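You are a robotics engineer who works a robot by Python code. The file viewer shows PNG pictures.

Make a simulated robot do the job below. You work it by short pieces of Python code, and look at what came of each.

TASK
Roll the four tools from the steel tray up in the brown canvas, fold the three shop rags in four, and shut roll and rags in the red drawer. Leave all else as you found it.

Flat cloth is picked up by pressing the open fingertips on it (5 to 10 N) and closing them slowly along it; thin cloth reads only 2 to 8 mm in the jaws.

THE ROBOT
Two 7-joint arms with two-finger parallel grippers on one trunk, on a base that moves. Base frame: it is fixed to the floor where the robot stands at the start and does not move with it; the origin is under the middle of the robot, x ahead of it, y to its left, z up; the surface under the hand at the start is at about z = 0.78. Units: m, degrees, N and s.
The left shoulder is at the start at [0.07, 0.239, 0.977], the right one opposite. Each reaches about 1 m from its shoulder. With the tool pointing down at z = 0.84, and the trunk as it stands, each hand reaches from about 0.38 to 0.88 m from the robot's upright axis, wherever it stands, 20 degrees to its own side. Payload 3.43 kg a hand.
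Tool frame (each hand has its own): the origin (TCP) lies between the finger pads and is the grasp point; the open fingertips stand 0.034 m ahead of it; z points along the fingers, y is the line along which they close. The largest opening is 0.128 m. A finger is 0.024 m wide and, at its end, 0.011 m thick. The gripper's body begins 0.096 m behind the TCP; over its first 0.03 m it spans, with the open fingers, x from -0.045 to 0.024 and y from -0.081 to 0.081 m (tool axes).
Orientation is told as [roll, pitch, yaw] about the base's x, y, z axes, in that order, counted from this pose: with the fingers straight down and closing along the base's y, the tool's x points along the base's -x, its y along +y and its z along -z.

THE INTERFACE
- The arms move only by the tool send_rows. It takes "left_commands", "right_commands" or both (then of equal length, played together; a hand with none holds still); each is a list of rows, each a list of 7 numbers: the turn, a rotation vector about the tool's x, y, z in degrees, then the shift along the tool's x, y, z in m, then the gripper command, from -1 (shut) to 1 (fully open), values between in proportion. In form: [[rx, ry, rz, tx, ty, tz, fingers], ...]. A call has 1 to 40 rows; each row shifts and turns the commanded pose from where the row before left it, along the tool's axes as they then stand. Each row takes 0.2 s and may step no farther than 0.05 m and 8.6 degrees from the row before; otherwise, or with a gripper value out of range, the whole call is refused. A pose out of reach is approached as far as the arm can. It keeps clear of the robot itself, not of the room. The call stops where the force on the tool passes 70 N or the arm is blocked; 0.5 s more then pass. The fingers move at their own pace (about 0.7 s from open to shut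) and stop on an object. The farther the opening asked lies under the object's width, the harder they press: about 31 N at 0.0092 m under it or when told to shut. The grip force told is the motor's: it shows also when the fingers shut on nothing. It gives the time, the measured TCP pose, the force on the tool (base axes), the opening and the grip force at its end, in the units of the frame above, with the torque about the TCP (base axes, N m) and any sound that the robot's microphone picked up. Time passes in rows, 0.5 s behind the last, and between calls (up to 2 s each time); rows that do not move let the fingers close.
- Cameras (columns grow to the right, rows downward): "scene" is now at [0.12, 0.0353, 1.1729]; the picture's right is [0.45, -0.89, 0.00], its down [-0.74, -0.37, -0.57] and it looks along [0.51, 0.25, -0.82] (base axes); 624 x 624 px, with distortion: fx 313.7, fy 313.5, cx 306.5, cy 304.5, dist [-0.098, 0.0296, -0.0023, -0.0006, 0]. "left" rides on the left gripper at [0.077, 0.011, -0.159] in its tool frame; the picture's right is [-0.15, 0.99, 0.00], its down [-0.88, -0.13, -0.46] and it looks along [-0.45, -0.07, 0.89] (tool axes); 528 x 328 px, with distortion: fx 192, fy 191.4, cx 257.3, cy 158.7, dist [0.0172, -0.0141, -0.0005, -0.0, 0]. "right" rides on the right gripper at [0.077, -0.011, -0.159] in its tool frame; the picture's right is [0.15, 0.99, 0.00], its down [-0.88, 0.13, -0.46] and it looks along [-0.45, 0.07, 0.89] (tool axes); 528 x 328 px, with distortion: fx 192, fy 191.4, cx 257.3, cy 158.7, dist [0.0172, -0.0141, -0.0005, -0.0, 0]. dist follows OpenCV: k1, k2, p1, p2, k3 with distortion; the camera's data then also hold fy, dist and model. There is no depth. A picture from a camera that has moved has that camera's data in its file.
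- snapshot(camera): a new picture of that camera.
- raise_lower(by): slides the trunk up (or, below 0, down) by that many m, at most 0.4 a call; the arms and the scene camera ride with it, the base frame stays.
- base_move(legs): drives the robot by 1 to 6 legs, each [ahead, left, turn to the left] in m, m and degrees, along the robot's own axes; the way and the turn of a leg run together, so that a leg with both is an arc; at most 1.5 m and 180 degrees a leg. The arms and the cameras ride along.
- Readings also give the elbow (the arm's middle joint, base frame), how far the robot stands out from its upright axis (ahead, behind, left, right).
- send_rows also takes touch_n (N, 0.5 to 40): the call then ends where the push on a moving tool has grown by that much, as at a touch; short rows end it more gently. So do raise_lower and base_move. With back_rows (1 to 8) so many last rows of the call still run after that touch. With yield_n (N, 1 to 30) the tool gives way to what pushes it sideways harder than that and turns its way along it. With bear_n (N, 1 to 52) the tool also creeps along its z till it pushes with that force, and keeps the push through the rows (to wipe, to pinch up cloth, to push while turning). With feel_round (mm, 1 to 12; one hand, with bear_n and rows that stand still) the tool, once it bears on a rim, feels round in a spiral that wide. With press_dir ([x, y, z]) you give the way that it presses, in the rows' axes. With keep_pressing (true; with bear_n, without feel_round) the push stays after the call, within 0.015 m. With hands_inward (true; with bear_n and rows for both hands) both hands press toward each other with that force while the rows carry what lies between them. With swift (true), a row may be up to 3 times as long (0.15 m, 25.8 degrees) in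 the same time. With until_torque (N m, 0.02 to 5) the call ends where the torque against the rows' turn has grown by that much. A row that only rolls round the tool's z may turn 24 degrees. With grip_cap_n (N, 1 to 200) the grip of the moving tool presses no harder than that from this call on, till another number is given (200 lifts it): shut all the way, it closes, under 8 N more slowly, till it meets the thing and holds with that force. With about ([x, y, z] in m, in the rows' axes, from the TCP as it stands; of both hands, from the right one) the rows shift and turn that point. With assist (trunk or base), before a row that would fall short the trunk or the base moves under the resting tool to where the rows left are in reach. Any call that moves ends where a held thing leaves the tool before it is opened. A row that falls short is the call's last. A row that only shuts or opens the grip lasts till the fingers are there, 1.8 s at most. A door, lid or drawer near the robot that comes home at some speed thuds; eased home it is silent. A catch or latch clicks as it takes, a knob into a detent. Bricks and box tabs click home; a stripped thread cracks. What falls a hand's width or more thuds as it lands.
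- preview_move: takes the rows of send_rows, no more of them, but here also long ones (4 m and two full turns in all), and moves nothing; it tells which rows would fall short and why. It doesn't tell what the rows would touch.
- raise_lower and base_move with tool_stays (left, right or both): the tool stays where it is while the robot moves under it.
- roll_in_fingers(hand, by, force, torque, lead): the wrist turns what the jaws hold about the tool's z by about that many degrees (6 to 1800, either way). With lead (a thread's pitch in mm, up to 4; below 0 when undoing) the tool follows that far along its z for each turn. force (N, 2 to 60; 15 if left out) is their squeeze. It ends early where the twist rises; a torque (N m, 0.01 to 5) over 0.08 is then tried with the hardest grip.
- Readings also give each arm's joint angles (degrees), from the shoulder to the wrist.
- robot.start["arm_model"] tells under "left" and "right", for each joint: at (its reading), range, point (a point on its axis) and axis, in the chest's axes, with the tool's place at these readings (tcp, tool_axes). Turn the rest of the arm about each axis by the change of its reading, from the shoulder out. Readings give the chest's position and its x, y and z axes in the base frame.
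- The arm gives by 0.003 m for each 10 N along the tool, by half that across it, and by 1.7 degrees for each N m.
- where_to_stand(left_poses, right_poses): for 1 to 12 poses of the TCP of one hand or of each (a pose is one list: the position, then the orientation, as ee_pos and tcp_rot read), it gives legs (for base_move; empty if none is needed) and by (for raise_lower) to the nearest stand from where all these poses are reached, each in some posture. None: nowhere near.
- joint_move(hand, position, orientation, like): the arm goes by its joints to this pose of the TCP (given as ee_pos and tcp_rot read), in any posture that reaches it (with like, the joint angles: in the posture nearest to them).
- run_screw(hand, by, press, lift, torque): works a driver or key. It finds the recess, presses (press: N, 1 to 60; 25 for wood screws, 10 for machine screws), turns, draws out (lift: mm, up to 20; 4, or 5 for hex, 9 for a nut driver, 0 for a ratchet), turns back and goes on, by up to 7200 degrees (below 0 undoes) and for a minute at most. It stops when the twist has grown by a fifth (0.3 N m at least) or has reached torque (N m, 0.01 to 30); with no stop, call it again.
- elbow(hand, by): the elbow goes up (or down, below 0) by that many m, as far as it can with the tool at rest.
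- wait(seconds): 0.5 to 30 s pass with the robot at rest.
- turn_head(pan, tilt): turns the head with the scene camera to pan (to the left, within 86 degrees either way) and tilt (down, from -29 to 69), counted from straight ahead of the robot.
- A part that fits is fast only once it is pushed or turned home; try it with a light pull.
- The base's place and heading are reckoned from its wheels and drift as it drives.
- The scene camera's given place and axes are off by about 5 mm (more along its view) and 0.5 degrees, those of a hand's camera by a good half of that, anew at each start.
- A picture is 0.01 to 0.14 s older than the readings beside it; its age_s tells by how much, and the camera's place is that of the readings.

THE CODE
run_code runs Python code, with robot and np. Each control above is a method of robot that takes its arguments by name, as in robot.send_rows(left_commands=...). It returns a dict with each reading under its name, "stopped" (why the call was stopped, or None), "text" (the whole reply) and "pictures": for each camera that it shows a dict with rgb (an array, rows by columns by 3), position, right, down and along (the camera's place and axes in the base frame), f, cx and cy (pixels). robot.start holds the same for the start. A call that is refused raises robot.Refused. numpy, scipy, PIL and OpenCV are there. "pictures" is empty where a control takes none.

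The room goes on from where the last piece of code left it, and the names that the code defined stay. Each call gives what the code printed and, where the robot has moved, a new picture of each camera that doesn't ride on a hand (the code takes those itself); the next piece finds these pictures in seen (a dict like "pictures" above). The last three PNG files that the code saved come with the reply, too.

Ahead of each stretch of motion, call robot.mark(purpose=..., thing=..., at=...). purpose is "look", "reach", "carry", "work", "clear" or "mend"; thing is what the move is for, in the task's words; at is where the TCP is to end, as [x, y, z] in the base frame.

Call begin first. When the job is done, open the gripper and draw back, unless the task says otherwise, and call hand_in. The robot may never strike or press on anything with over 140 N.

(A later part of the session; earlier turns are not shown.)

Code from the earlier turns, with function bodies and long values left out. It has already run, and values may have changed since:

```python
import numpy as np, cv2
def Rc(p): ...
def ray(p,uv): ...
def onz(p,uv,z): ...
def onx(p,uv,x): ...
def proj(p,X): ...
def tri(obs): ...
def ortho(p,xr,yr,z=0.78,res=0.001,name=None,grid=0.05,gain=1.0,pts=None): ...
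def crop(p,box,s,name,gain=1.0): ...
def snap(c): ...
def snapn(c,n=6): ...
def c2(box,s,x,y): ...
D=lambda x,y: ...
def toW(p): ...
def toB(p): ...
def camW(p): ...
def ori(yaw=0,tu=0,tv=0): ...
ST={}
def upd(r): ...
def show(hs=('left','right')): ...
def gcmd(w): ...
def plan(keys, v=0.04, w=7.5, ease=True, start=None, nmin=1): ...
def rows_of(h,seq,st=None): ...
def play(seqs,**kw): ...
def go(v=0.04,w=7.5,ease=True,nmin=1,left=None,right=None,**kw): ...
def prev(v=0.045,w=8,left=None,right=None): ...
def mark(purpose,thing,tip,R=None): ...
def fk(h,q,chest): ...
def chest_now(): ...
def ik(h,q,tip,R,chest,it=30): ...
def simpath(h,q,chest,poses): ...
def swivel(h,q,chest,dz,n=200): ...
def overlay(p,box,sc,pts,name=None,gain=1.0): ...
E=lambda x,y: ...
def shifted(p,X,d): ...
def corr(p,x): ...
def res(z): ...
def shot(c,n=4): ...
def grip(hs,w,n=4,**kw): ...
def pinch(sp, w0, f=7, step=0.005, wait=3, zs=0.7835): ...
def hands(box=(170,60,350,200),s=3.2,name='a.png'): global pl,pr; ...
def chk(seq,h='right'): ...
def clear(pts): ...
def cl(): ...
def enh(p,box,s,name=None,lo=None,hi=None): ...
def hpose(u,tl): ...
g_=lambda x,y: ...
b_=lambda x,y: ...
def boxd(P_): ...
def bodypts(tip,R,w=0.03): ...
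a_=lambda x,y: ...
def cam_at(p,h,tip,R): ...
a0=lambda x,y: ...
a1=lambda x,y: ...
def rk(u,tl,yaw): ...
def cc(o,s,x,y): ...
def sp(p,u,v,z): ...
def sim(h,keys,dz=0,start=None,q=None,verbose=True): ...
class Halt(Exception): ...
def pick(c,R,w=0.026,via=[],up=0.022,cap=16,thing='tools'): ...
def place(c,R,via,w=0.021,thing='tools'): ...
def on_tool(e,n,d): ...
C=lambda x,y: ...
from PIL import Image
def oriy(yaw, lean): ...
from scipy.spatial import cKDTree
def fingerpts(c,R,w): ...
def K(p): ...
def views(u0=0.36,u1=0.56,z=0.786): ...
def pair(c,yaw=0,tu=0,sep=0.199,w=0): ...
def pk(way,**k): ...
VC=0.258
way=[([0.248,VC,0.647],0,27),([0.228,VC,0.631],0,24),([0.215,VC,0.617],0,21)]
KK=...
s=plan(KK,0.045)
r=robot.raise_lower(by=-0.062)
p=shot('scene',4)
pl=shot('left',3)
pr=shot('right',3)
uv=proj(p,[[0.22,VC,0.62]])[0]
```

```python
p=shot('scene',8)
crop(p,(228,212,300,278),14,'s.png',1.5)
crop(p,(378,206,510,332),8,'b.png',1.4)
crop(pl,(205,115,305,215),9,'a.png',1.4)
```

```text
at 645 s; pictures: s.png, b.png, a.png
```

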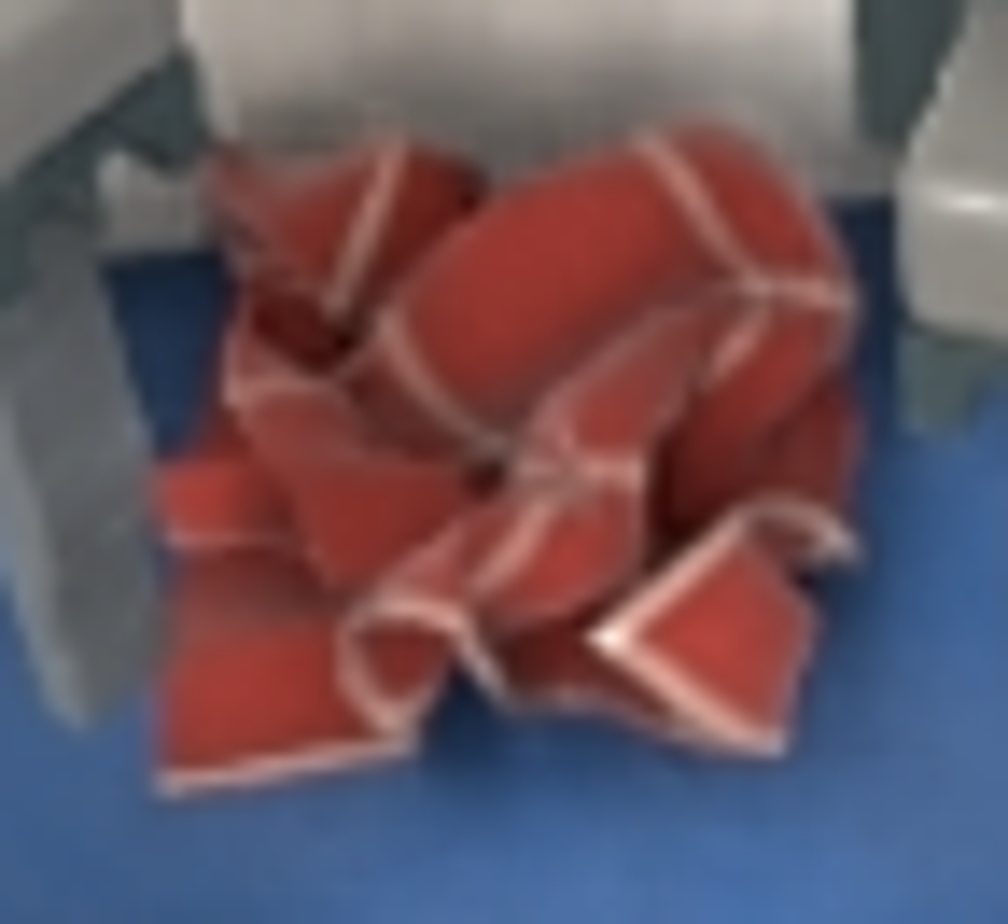

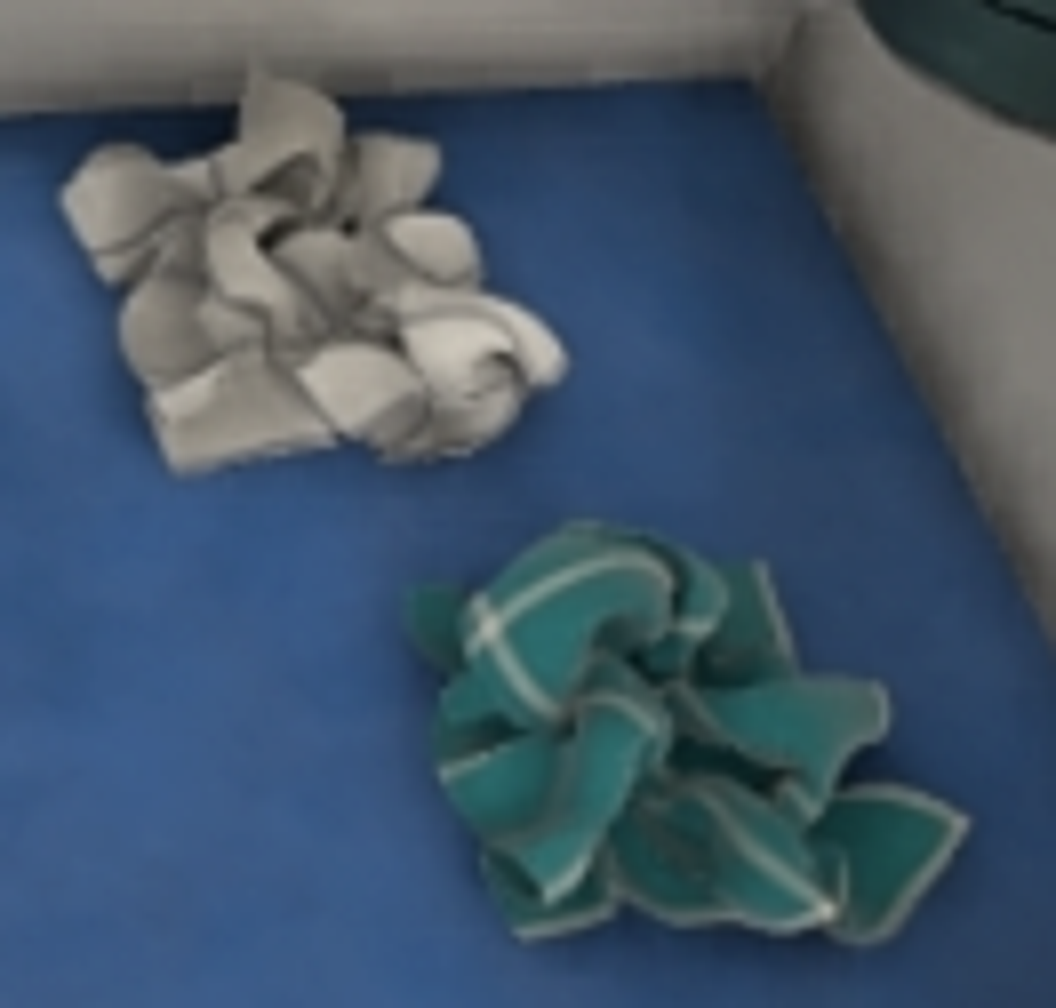

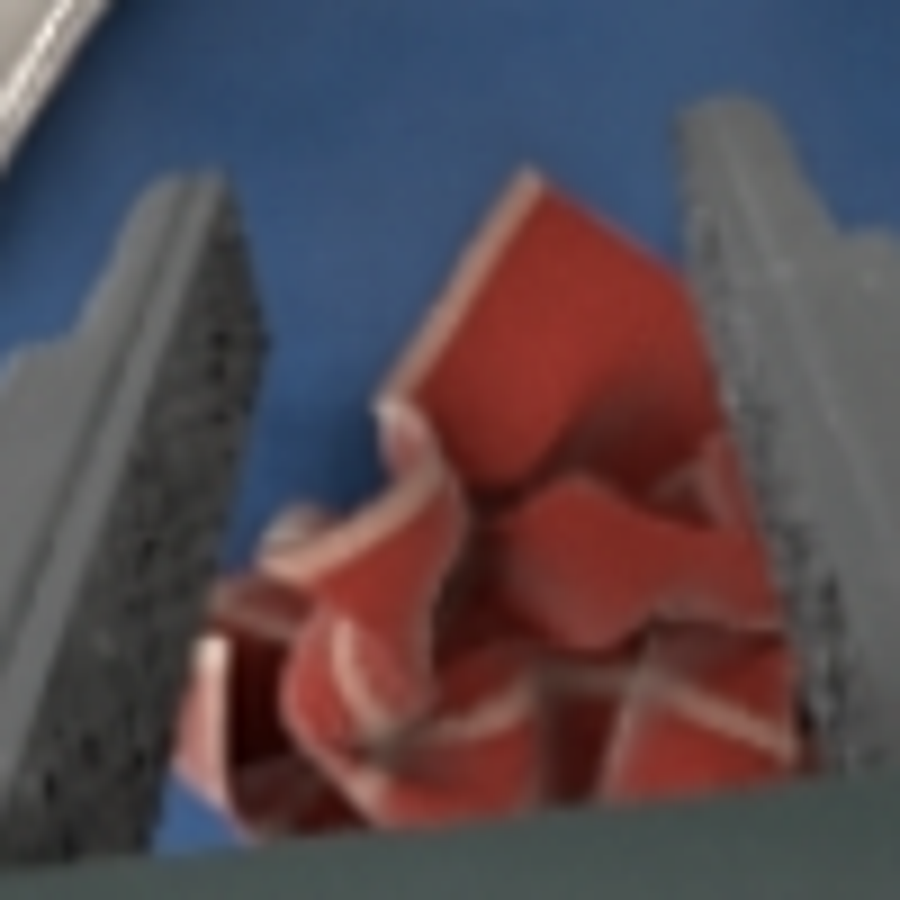

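```python
print(tri([(p,c2((228,212),14,595,638)),(pl,c2((205,115),9,210,638))]))
print('flat',onz(p,c2((228,212),14,158,795),0.782),onz(pl,c2((205,115),9,528,168),0.782))
print('fold near',onz(p,c2((228,212),14,785,752),0.785),'fold far',onz(p,c2((228,212),14,815,610),0.79))
Rr=ori(175); tr=[0.578,0.102,0.845]
Rl=ori(-45,0,-8); tl=[0.545,0.285,0.86]
KK=dict(left=[(tl,ori(-45),0.05)],right=[(tr,Rr,0.046)])
s=plan(KK,0.04,12)
print([round(cKDTree(bodypts(a[0],a[1],0.05)).query(bodypts(b[0],b[1],0.05))[0].min(),3) for a,b in zip(s['left'],s['right'])])
chk(s['right']); print(bodypts(np.array(tr),Rr,0.046)[:,0].max()); prev(**KK)
```

```text
(array([0.5646, 0.1204, 0.8161]), [array([-0.1,  0.2]), array([0.1, 0.4])])
flat [0.5623 0.2097 0.782 ] [0.5655 0.2112 0.782 ]
fold near [0.559  0.0856 0.785 ] fold far [0.5905 0.0775 0.79  ]
[np.float64(0.064), np.float64(0.06), np.float64(0.058), np.float64(0.059), np.float64(0.056), np.float64(0.051), np.float64(0.042), np.float64(0.032), np.float64(0.026), np.float64(0.024), np.float64(0.023)]
right clear 0.082 err 0.000 [  79.    6.  -97.   62.   84.  -77. -117.]
0.69063186778626
14 rows: every row is in reach
at 645 s; pictures: scene
```

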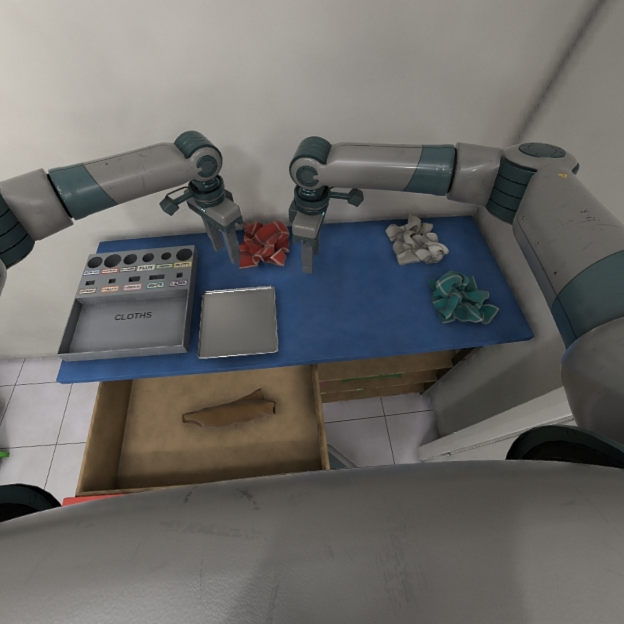

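```python
Rr=ori(168); tr=[0.571,0.104,0.842]
KK=dict(left=[([0.548,0.29,0.862],ori(-45),0.05)],right=[(tr,Rr,0.05)])
mark('reach','red shop rag',tr,Rr)
go(v=0.04,w=8,**KK); show(['left','right'])
p=shot('scene',3); pr=shot('right',3)
crop(p,(228,212,300,278),12,'s.png',1.5)
crop(pr,(190,70,330,210),7,'a.png',1.4)
```

```text
t 647.9 stopped None
left tip [0.5479 0.29   0.8618] rpy [  0.    0.  -44.7] F [ 0.2 -0.4  0.1] w 0.0509 gf 0.0 q [75.8, 32.8, -89.2, 85.3, 78.3, -82.1, 8.2] el [0.32 0.53 1.19]
right tip [0.5704 0.1049 0.8408] rpy [  0.4  -0.1 168.2] F [0.  0.  0.8] w 0.0483 gf 0.2 q [78.5, 6.2, -97.2, 64.5, 82.9, -77.7, -108.0] el [ 0.37 -0.16  1.19]
  > left joints allow a turn about the tool's z of: [180.0, -170.0]
  > right joints allow a turn about the tool's z of: [280.0, -60.0]
at 648 s; pictures: scene, s.png, a.png
```

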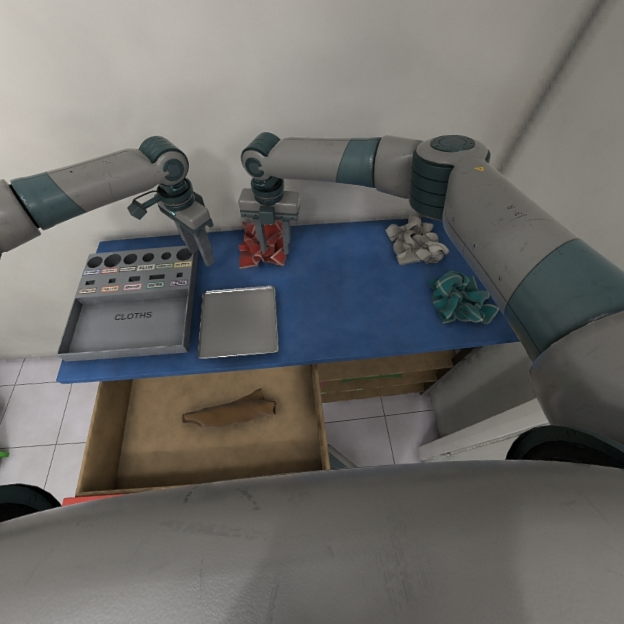

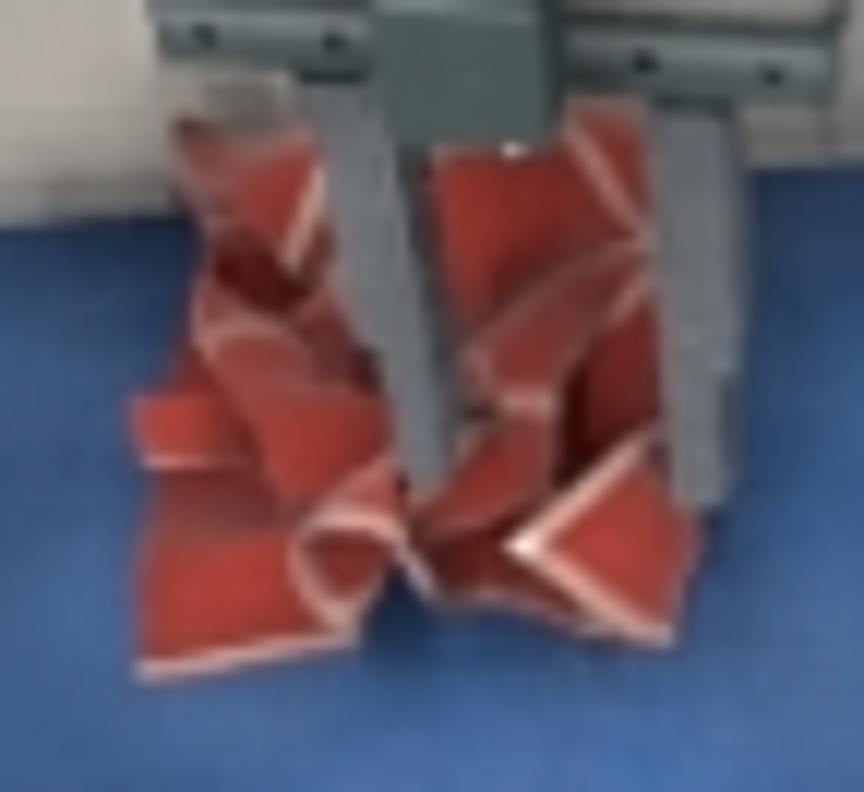

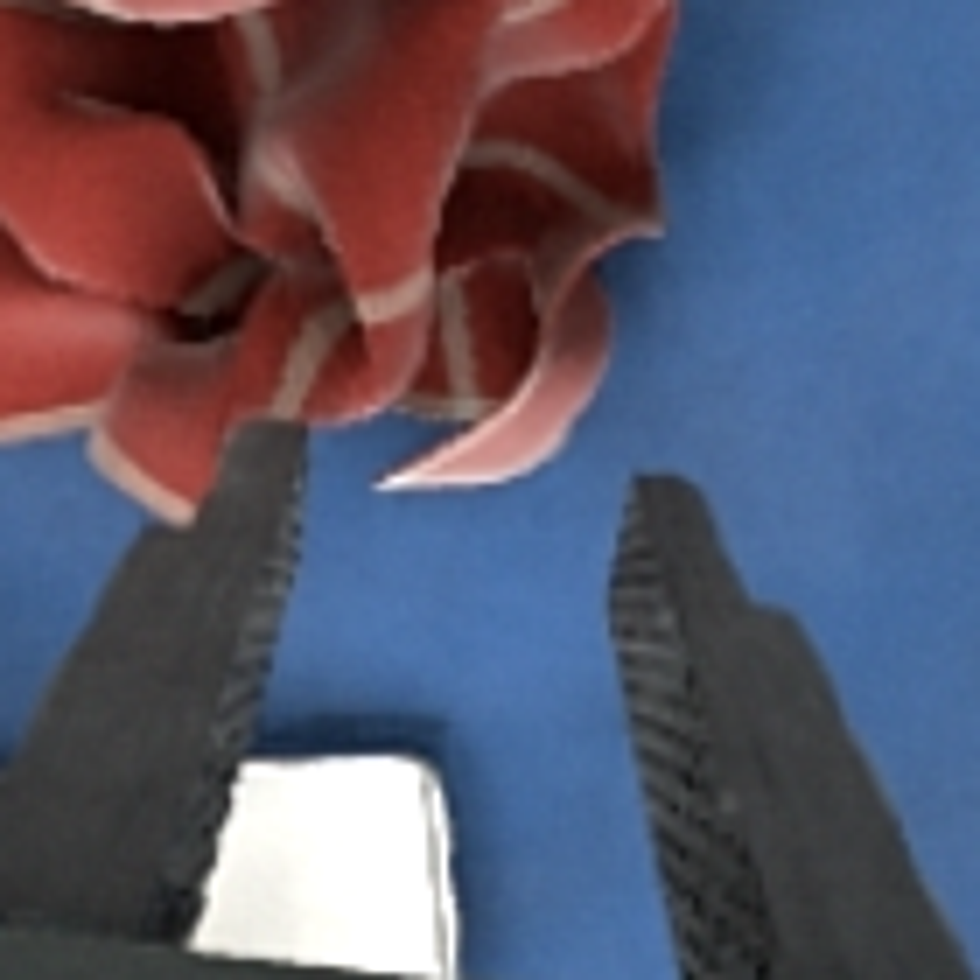

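```python
print(tri([(p,c2((228,212),12,510,547)),(pr,c2((190,70),7,376,487))]))
print('stripe end on bulge',tri([(p,c2((228,212),12,552,405)),(pr,c2((190,70),7,432,285))]))
print('bulge front @0.80,0.81',onz(pr,c2((190,70),7,350,420),0.80),onz(pr,c2((190,70),7,350,420),0.81))
print('edge arch',tri([(p,c2((228,212),12,395,522)),(pr,c2((190,70),7,185,520))]))
print('near base',tri([(p,c2((228,212),12,672,640)),(pr,c2((190,70),7,520,478))]))
```

```text
(array([0.5666, 0.121 , 0.8142]), [array([-0.1, -0. ]), array([ 0.2, -0. ])])
stripe end on bulge (array([0.6023, 0.109 , 0.8204]), [array([ 0.1, -0. ]), array([-0.3,  0. ])])
bulge front @0.80,0.81 [0.5743 0.126  0.8   ] [0.5776 0.1249 0.81  ]
edge arch (array([0.5671, 0.1487, 0.826 ]), [array([-1.3, -0.2]), array([ 3.1, -0.1])])
near base (array([0.557 , 0.091 , 0.7886]), [array([-1.7,  0.2]), array([ 3.4, -0.3])])
at 648 s; pictures: none, as the robot has not moved
```

```python
Rr=ori(174)
mark('reach','red shop rag',[0.568,0.096,0.796],Rr)
go(v=0.015,right=[([0.566,0.104,0.815],Rr,0.046),([0.566,0.103,0.797],Rr,0.046)])
go(v=0.01,nmin=5,ease=False,right=[([0.569,0.093,0.797],Rr,0.0)])
go(nmin=2,right=[(None,None,0.0)]); show(['right'])
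p=shot('scene',3); pr=shot('right',3)
crop(p,(228,212,300,278),12,'s.png',1.5)
crop(pr,(190,70,330,210),7,'a.png',1.4)
```

```text
t 651.4 stopped None
right tip [0.5691 0.0929 0.7968] rpy [ -0.2   0.3 173.9] F [-0.6  1.2  2. ] w 0.0019 gf 31.2 q [74.9, 7.0, -98.0, 63.1, 80.3, -74.2, -114.9] el [ 0.37 -0.17  1.16]
  > right joints allow a turn about the tool's z of: [290.0, -50.0]
at 651 s; pictures: scene, s.png, a.png
```

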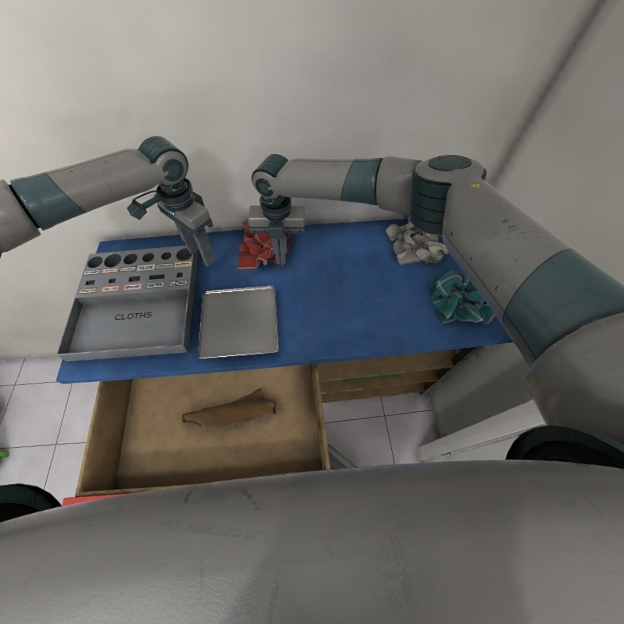

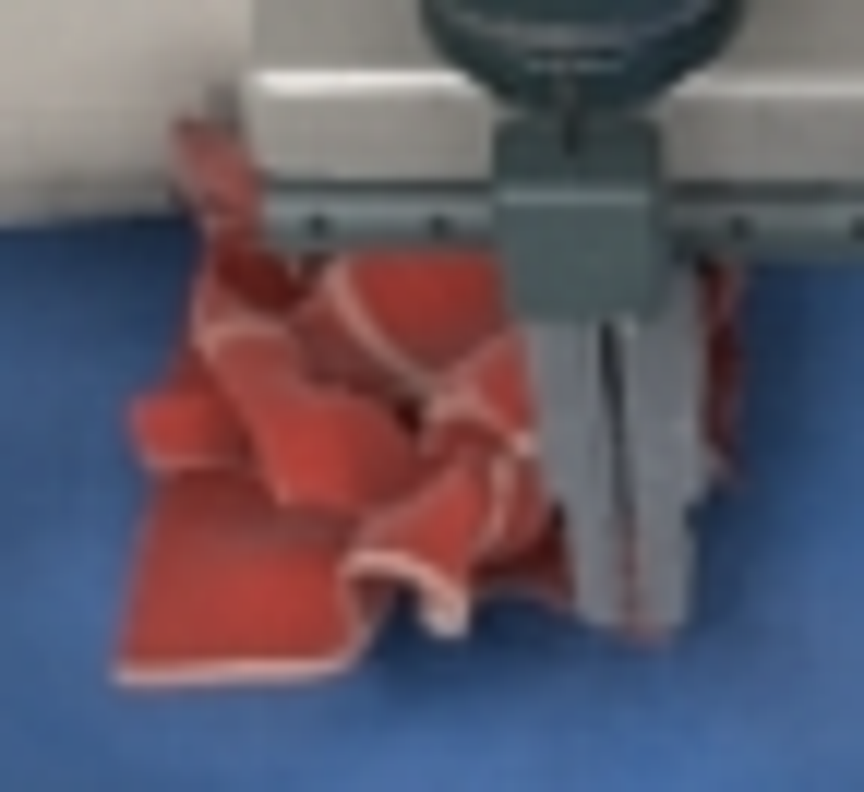

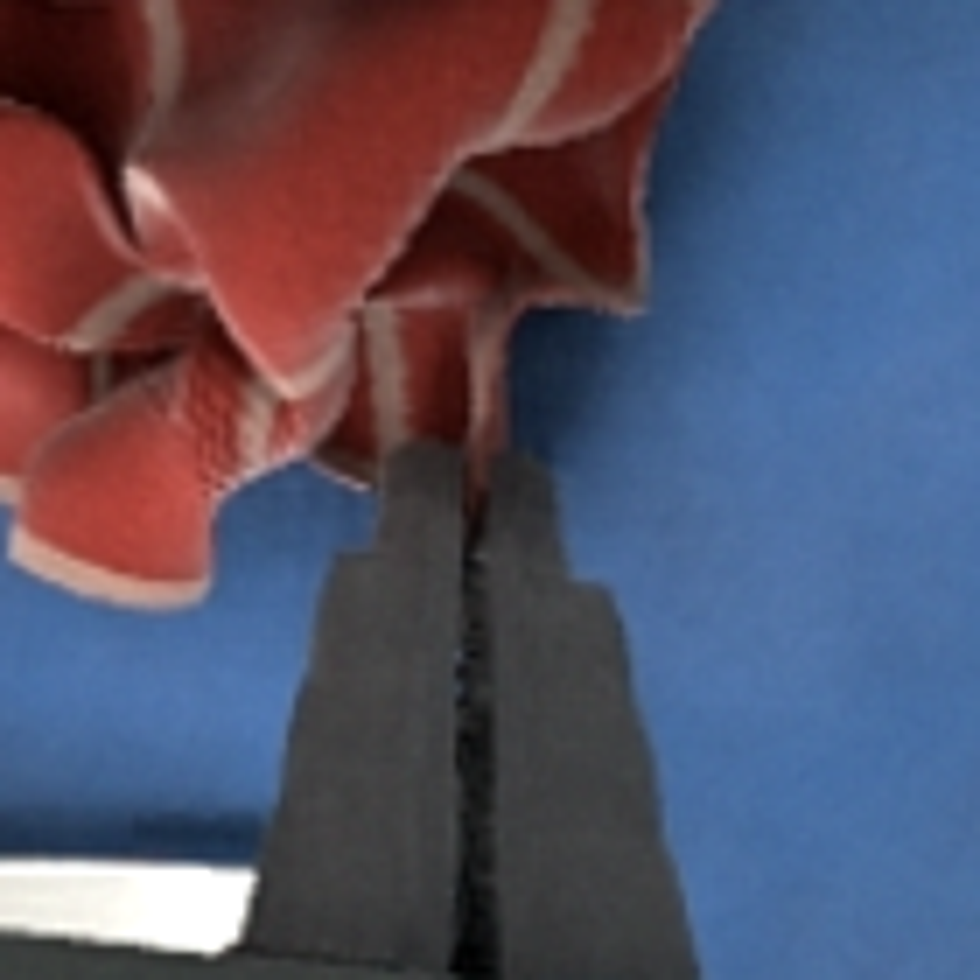

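```python
KK=dict(left=[([0.552,0.27,0.85],ori(-45),0.05),([0.572,0.205,0.82],ori(-45),0.05)],right=[([0.562,0.055,0.812],ori(140),0),([0.555,0.005,0.815],ori(100),0)])
s=plan(KK,0.03,8)
print([float(round(cKDTree(bodypts(a[0],a[1],0.05)).query(bodypts(b[0],b[1],0.01))[0].min(),3)) for a,b in zip(s['left'],s['right'])])
mark('work','red shop rag',[0.555,0.005,0.815],ori(100))
go(v=0.03,w=8,**KK); show(['left','right'])
p=shot('scene',3); pl=shot('left',3)
crop(p,(222,212,332,288),9,'s.png',1.5)
ortho(pl,(0.52,0.66),(0.10,0.26),z=0.782,res=0.0002,grid=0.02,gain=1.4,name='a.png')
```

```text
[0.029, 0.037, 0.045, 0.055, 0.064, 0.071, 0.074, 0.074, 0.068, 0.063, 0.06]
t 654.5 stopped None
left tip [0.5717 0.2043 0.8201] rpy [  0.    0.1 -44.7] F [-0.1 -0.3  0.2] w 0.0509 gf 0.0 q [73.4, 20.6, -90.5, 73.3, 76.5, -79.5, 9.0] el [0.35 0.45 1.16]
right tip [0.5552 0.0041 0.8152] rpy [  0.3   0.2 100.2] F [0.4 0.5 1.1] w 0.0019 gf 30.8 q [74.7, 19.1, -94.4, 75.8, 77.9, -77.7, -41.2] el [ 0.36 -0.26  1.17]
  > left joints allow a turn about the tool's z of: [180.0, -170.0]
  > right joints allow a turn about the tool's z of: [220.0, -130.0]
at 655 s; pictures: scene, s.png, a.png
```

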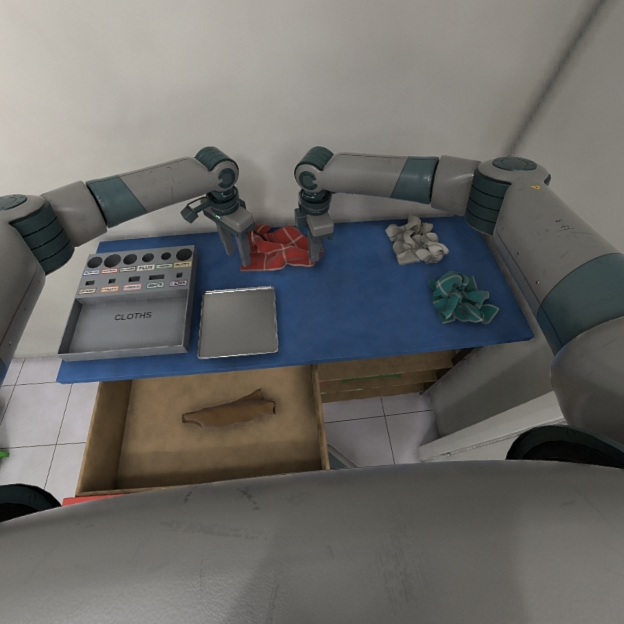

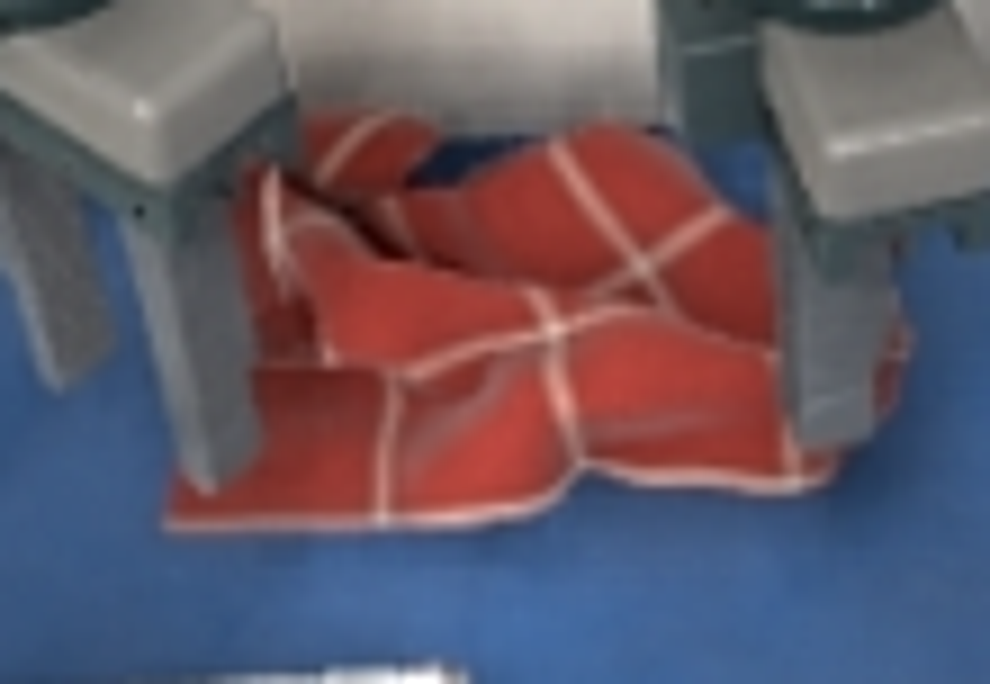

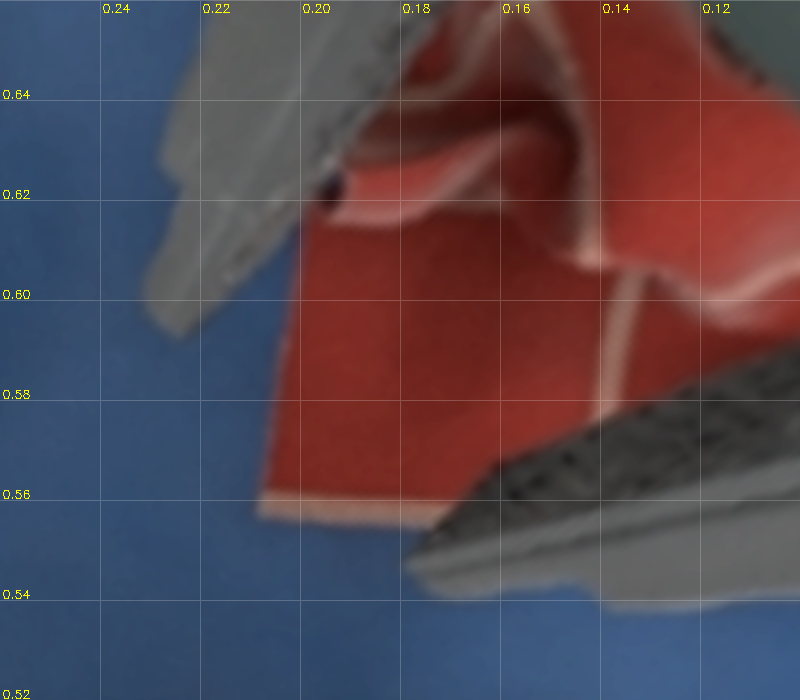

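```python
Rl=ori(-51); c0=(0.570,0.193)
mark('reach','red shop rag',[*c0,0.783],Rl)
pinch({'left':(c0,Rl,0)},0.05,f=7,step=0.0055,wait=3)
p=shot('scene',3); pl=shot('left',3)
crop(p,(222,212,332,288),9,'s.png',1.5); crop(pl,(190,70,330,210),5,'a.png',1.4)
```

```text
t 664.1 stopped None
left tip [0.5704 0.1925 0.7812] rpy [  0.   -0.5 -51. ] F [ 0.2 -0.1  6.7] w 0.0027 gf 15.1 q [70.3, 18.5, -91.1, 69.8, 74.5, -76.2, 1.9] el [0.34 0.44 1.14]
  > left joints allow a turn about the tool's z of: [170.0, -220.0]
at 664 s; pictures: scene, s.png, a.png
```

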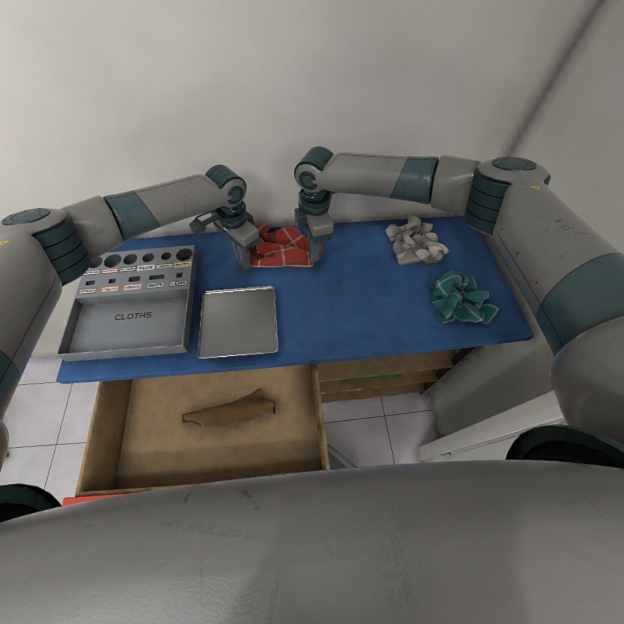

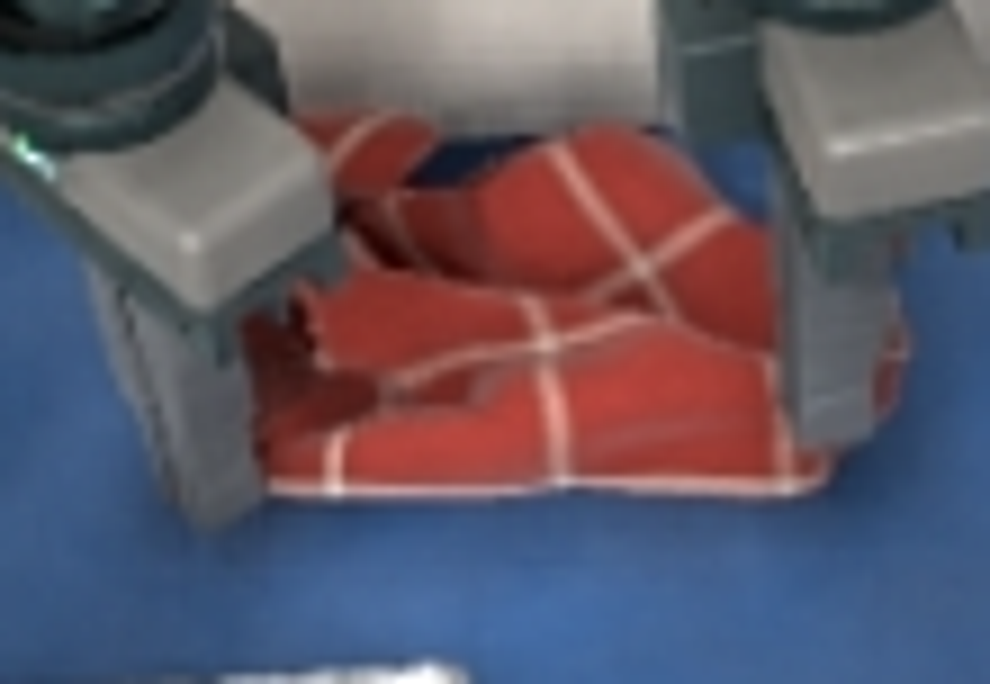

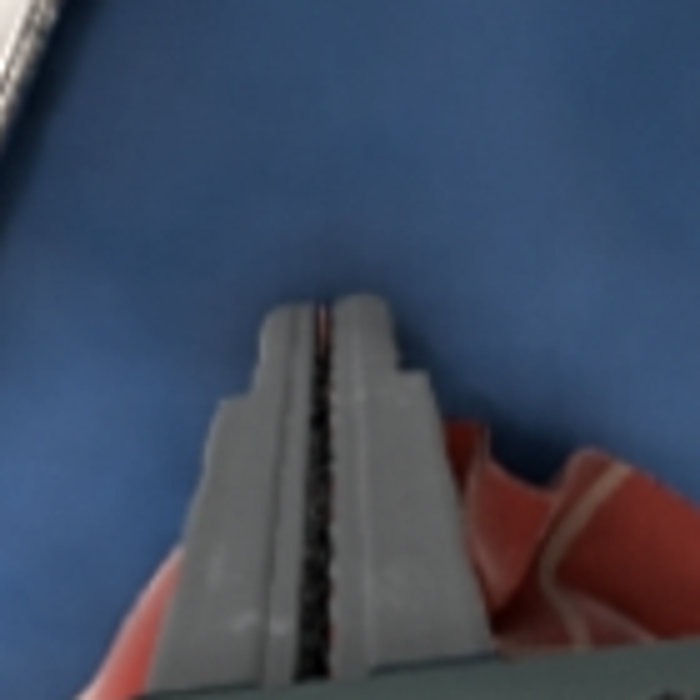

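```python
RL=ori(-90); RR=ori(90)
KK=dict(left=[([0.569,0.192,0.81],ori(-58),0),([0.565,0.165,0.91],ori(-80),0),([0.57,0.105,1.03],RL,0),([0.58,0.068,1.085],RL,0)],
 right=[([0.558,0.0,0.83],ori(98),0),([0.562,-0.038,0.912],ori(92),0),([0.57,-0.104,1.03],RR,0),([0.58,-0.143,1.085],RR,0)])
c_,e_=chk(plan(KK,0.04)['right']); prev(**KK); assert c_>0.02
mark('carry','red shop rag',[0.58,-0.143,1.085],RR)
go(v=0.035,**KK); show(['left','right'])
p=shot('scene',3); crop(p,(250,110,470,290),5,'s.png',1.4); hands((150,40,380,220),4)
```

```text
right clear 0.080 err 0.000 [ 94.  34. -86.  81.  92. -97. -43.]
9 rows: every row is in reach
t 667.1 stopped None
left tip [0.5815 0.0647 1.081 ] rpy [ -0.3   0.2 -90.1] F [ 0.1 -2.9 -0.3] w 0.0027 gf 15.0 q [93.6, 5.2, -84.0, 65.1, 90.5, -97.5, -30.3] el [0.38 0.34 1.31]
right tip [ 0.5809 -0.1436  1.0846] rpy [ 0.  -0.5 90.1] F [-0.1  2.8  0.9] w 0.0019 gf 30.7 q [95.5, 35.0, -87.1, 81.7, 93.6, -96.1, -42.8] el [ 0.32 -0.37  1.32]
  > left joints allow a turn about the tool's z of: [140.0, -200.0]
  > right joints allow a turn about the tool's z of: [210.0, -120.0]
at 668 s; pictures: scene, s.png, a.png
```

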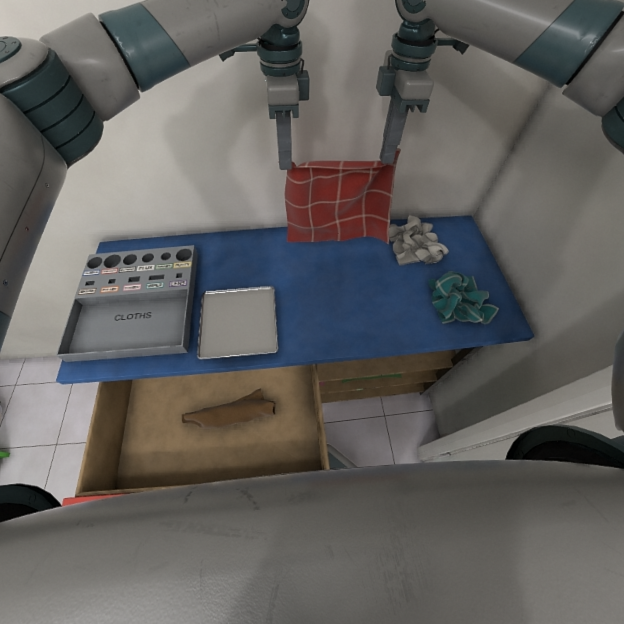

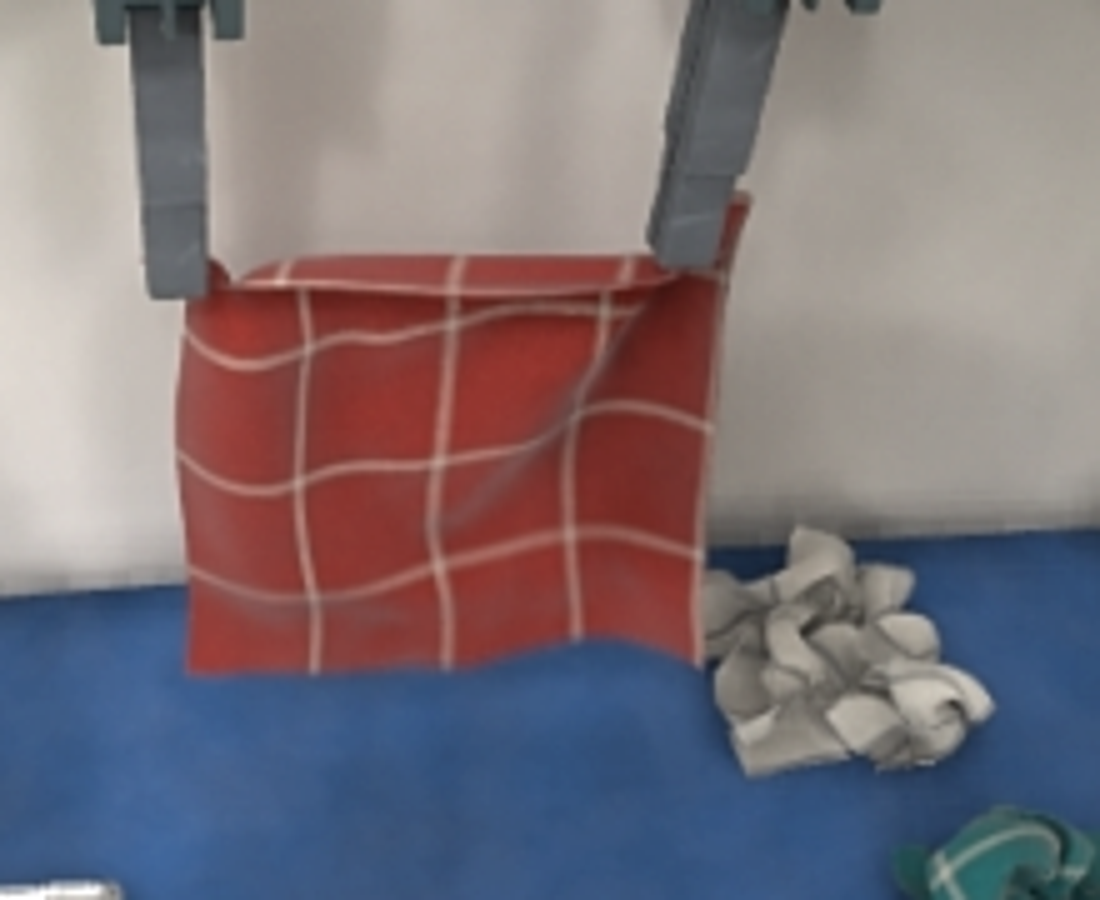

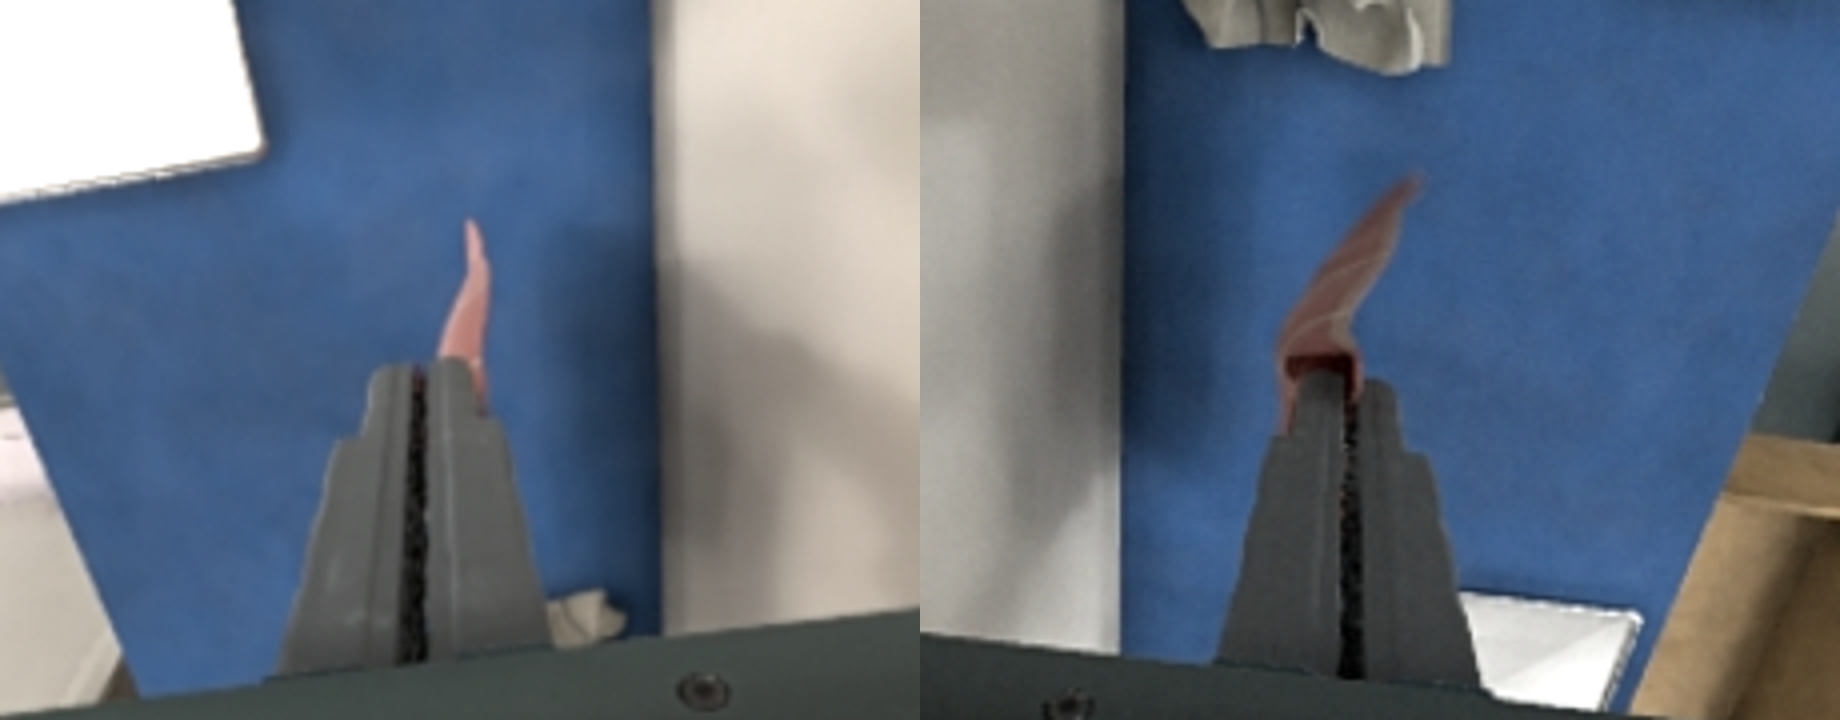

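```python
BL=tri([(p,c2((250,110),5,189,672)),(pl,c2((150,40),4,470,219))]); BR=tri([(p,c2((250,110),5,700,665)),(pr,c2((150,40),4,1422-920,175))]); print(BL,BR)
for xy in [(445,668),(437,570),(436,465),(452,323),(455,292),(460,257),(312,600),(300,482),(307,350),(572,535),(573,412),(603,310)]: print(xy,onx(p,c2((250,110),5,*xy),0.59))
crop(p,(280,135,410,195),10,'s.png',1.4)
```

```text
(array([0.6044, 0.0693, 0.8205]), [array([ 0.2, -0. ]), array([-0.1, -0.2])]) (array([ 0.5485, -0.1907,  0.8642]), [array([-1.4, -0.5]), array([ 1.2, -1.6])])
(445, 668) [ 0.59   -0.0699  0.8256]
(437, 570) [ 0.59   -0.059   0.8997]
(436, 465) [ 0.59   -0.0526  0.968 ]
(452, 323) [ 0.59   -0.053   1.0462]
(455, 292) [ 0.59   -0.0529  1.0616]
(460, 257) [ 0.59   -0.0534  1.0783]
(312, 600) [0.59   0.0045 0.8841]
(300, 482) [0.59   0.0118 0.9625]
(307, 350) [0.59   0.0097 1.0362]
(572, 535) [ 0.59   -0.126   0.9184]
(573, 412) [ 0.59   -0.1143  0.9951]
(603, 310) [ 0.59   -0.1191  1.0495]
at 668 s; pictures: s.png
```

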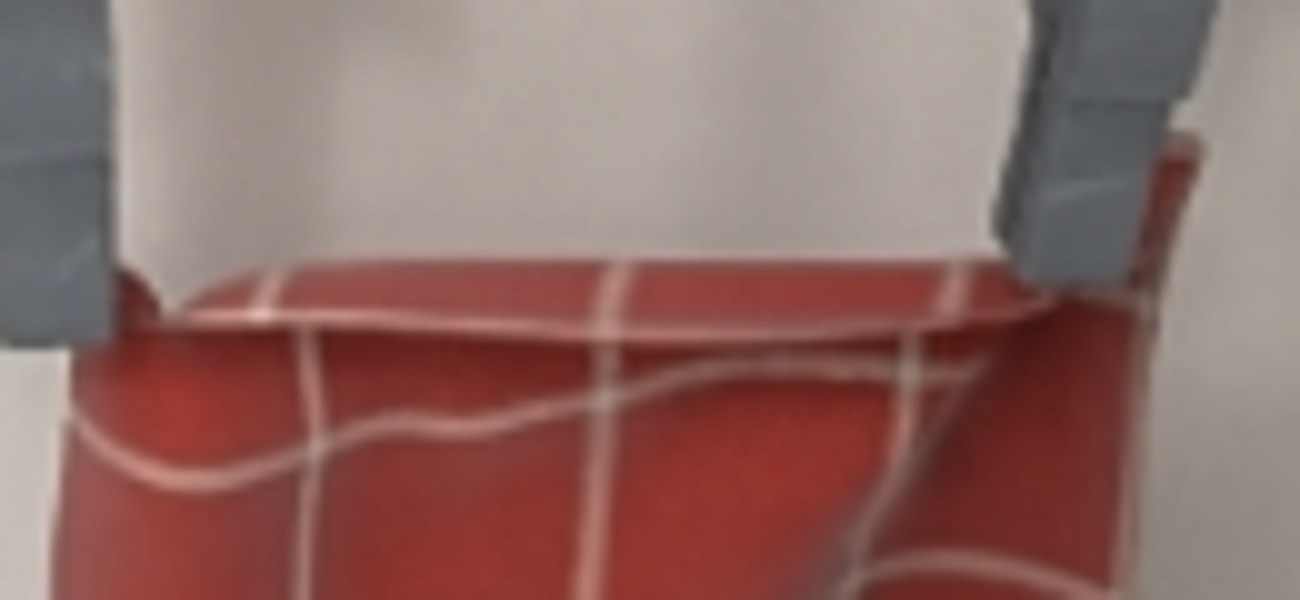

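```python
KK=dict(left=[([0.632,0.058,1.052],ori(-90,8),0),([0.60,0.057,1.018],ori(-90,5),0),([0.51,0.056,0.935],RL,0),([0.425,0.056,0.85],RL,0),([0.385,0.056,0.80],RL,0)],
 right=[([0.640,-0.144,1.02],ori(90,9),0),([0.612,-0.145,0.988],ori(90,6),0),([0.53,-0.146,0.912],RR,0),([0.452,-0.146,0.84],RR,0),([0.416,-0.146,0.80],RR,0)])
s=plan(KK,0.03); c_,e_=chk(s['right']); print(max(bodypts(a,b,0.004)[:,0].max() for h in s for a,b,_ in s[h])); prev(**KK); assert c_>0.02
mark('work','red shop rag',[0.416,-0.146,0.80],RR)
go(v=0.025,**KK); show(['left','right'])
p=shot('scene',3); crop(p,(270,215,420,345),7,'s.png',1.4); hands((150,40,380,220),4)
```

```text
right clear 0.026 err 0.000 [ 71.  45. -98. 109.  70. -75. -22.]
0.6977441707313593
10 rows: every row is in reach
t 674.3 stopped None
left tip [0.3842 0.0576 0.7994] rpy [  0.1   0.2 -89.9] F [ 0.8 -3.2  0.4] w 0.0027 gf 14.5 q [70.4, 12.2, -98.3, 99.7, 68.4, -81.6, 0.4] el [0.35 0.39 1.13]
right tip [ 0.4151 -0.1477  0.7998] rpy [-0.2  0.3 90. ] F [-0.3  3.1  1.1] w 0.0019 gf 31.6 q [70.6, 45.5, -97.1, 109.4, 69.0, -75.4, -22.1] el [ 0.26 -0.43  1.17]
  > left joints allow a turn about the tool's z of: [170.0, -190.0]
  > right joints allow a turn about the tool's z of: [200.0, -150.0]
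at 674 s; pictures: scene, s.png, a.png
```

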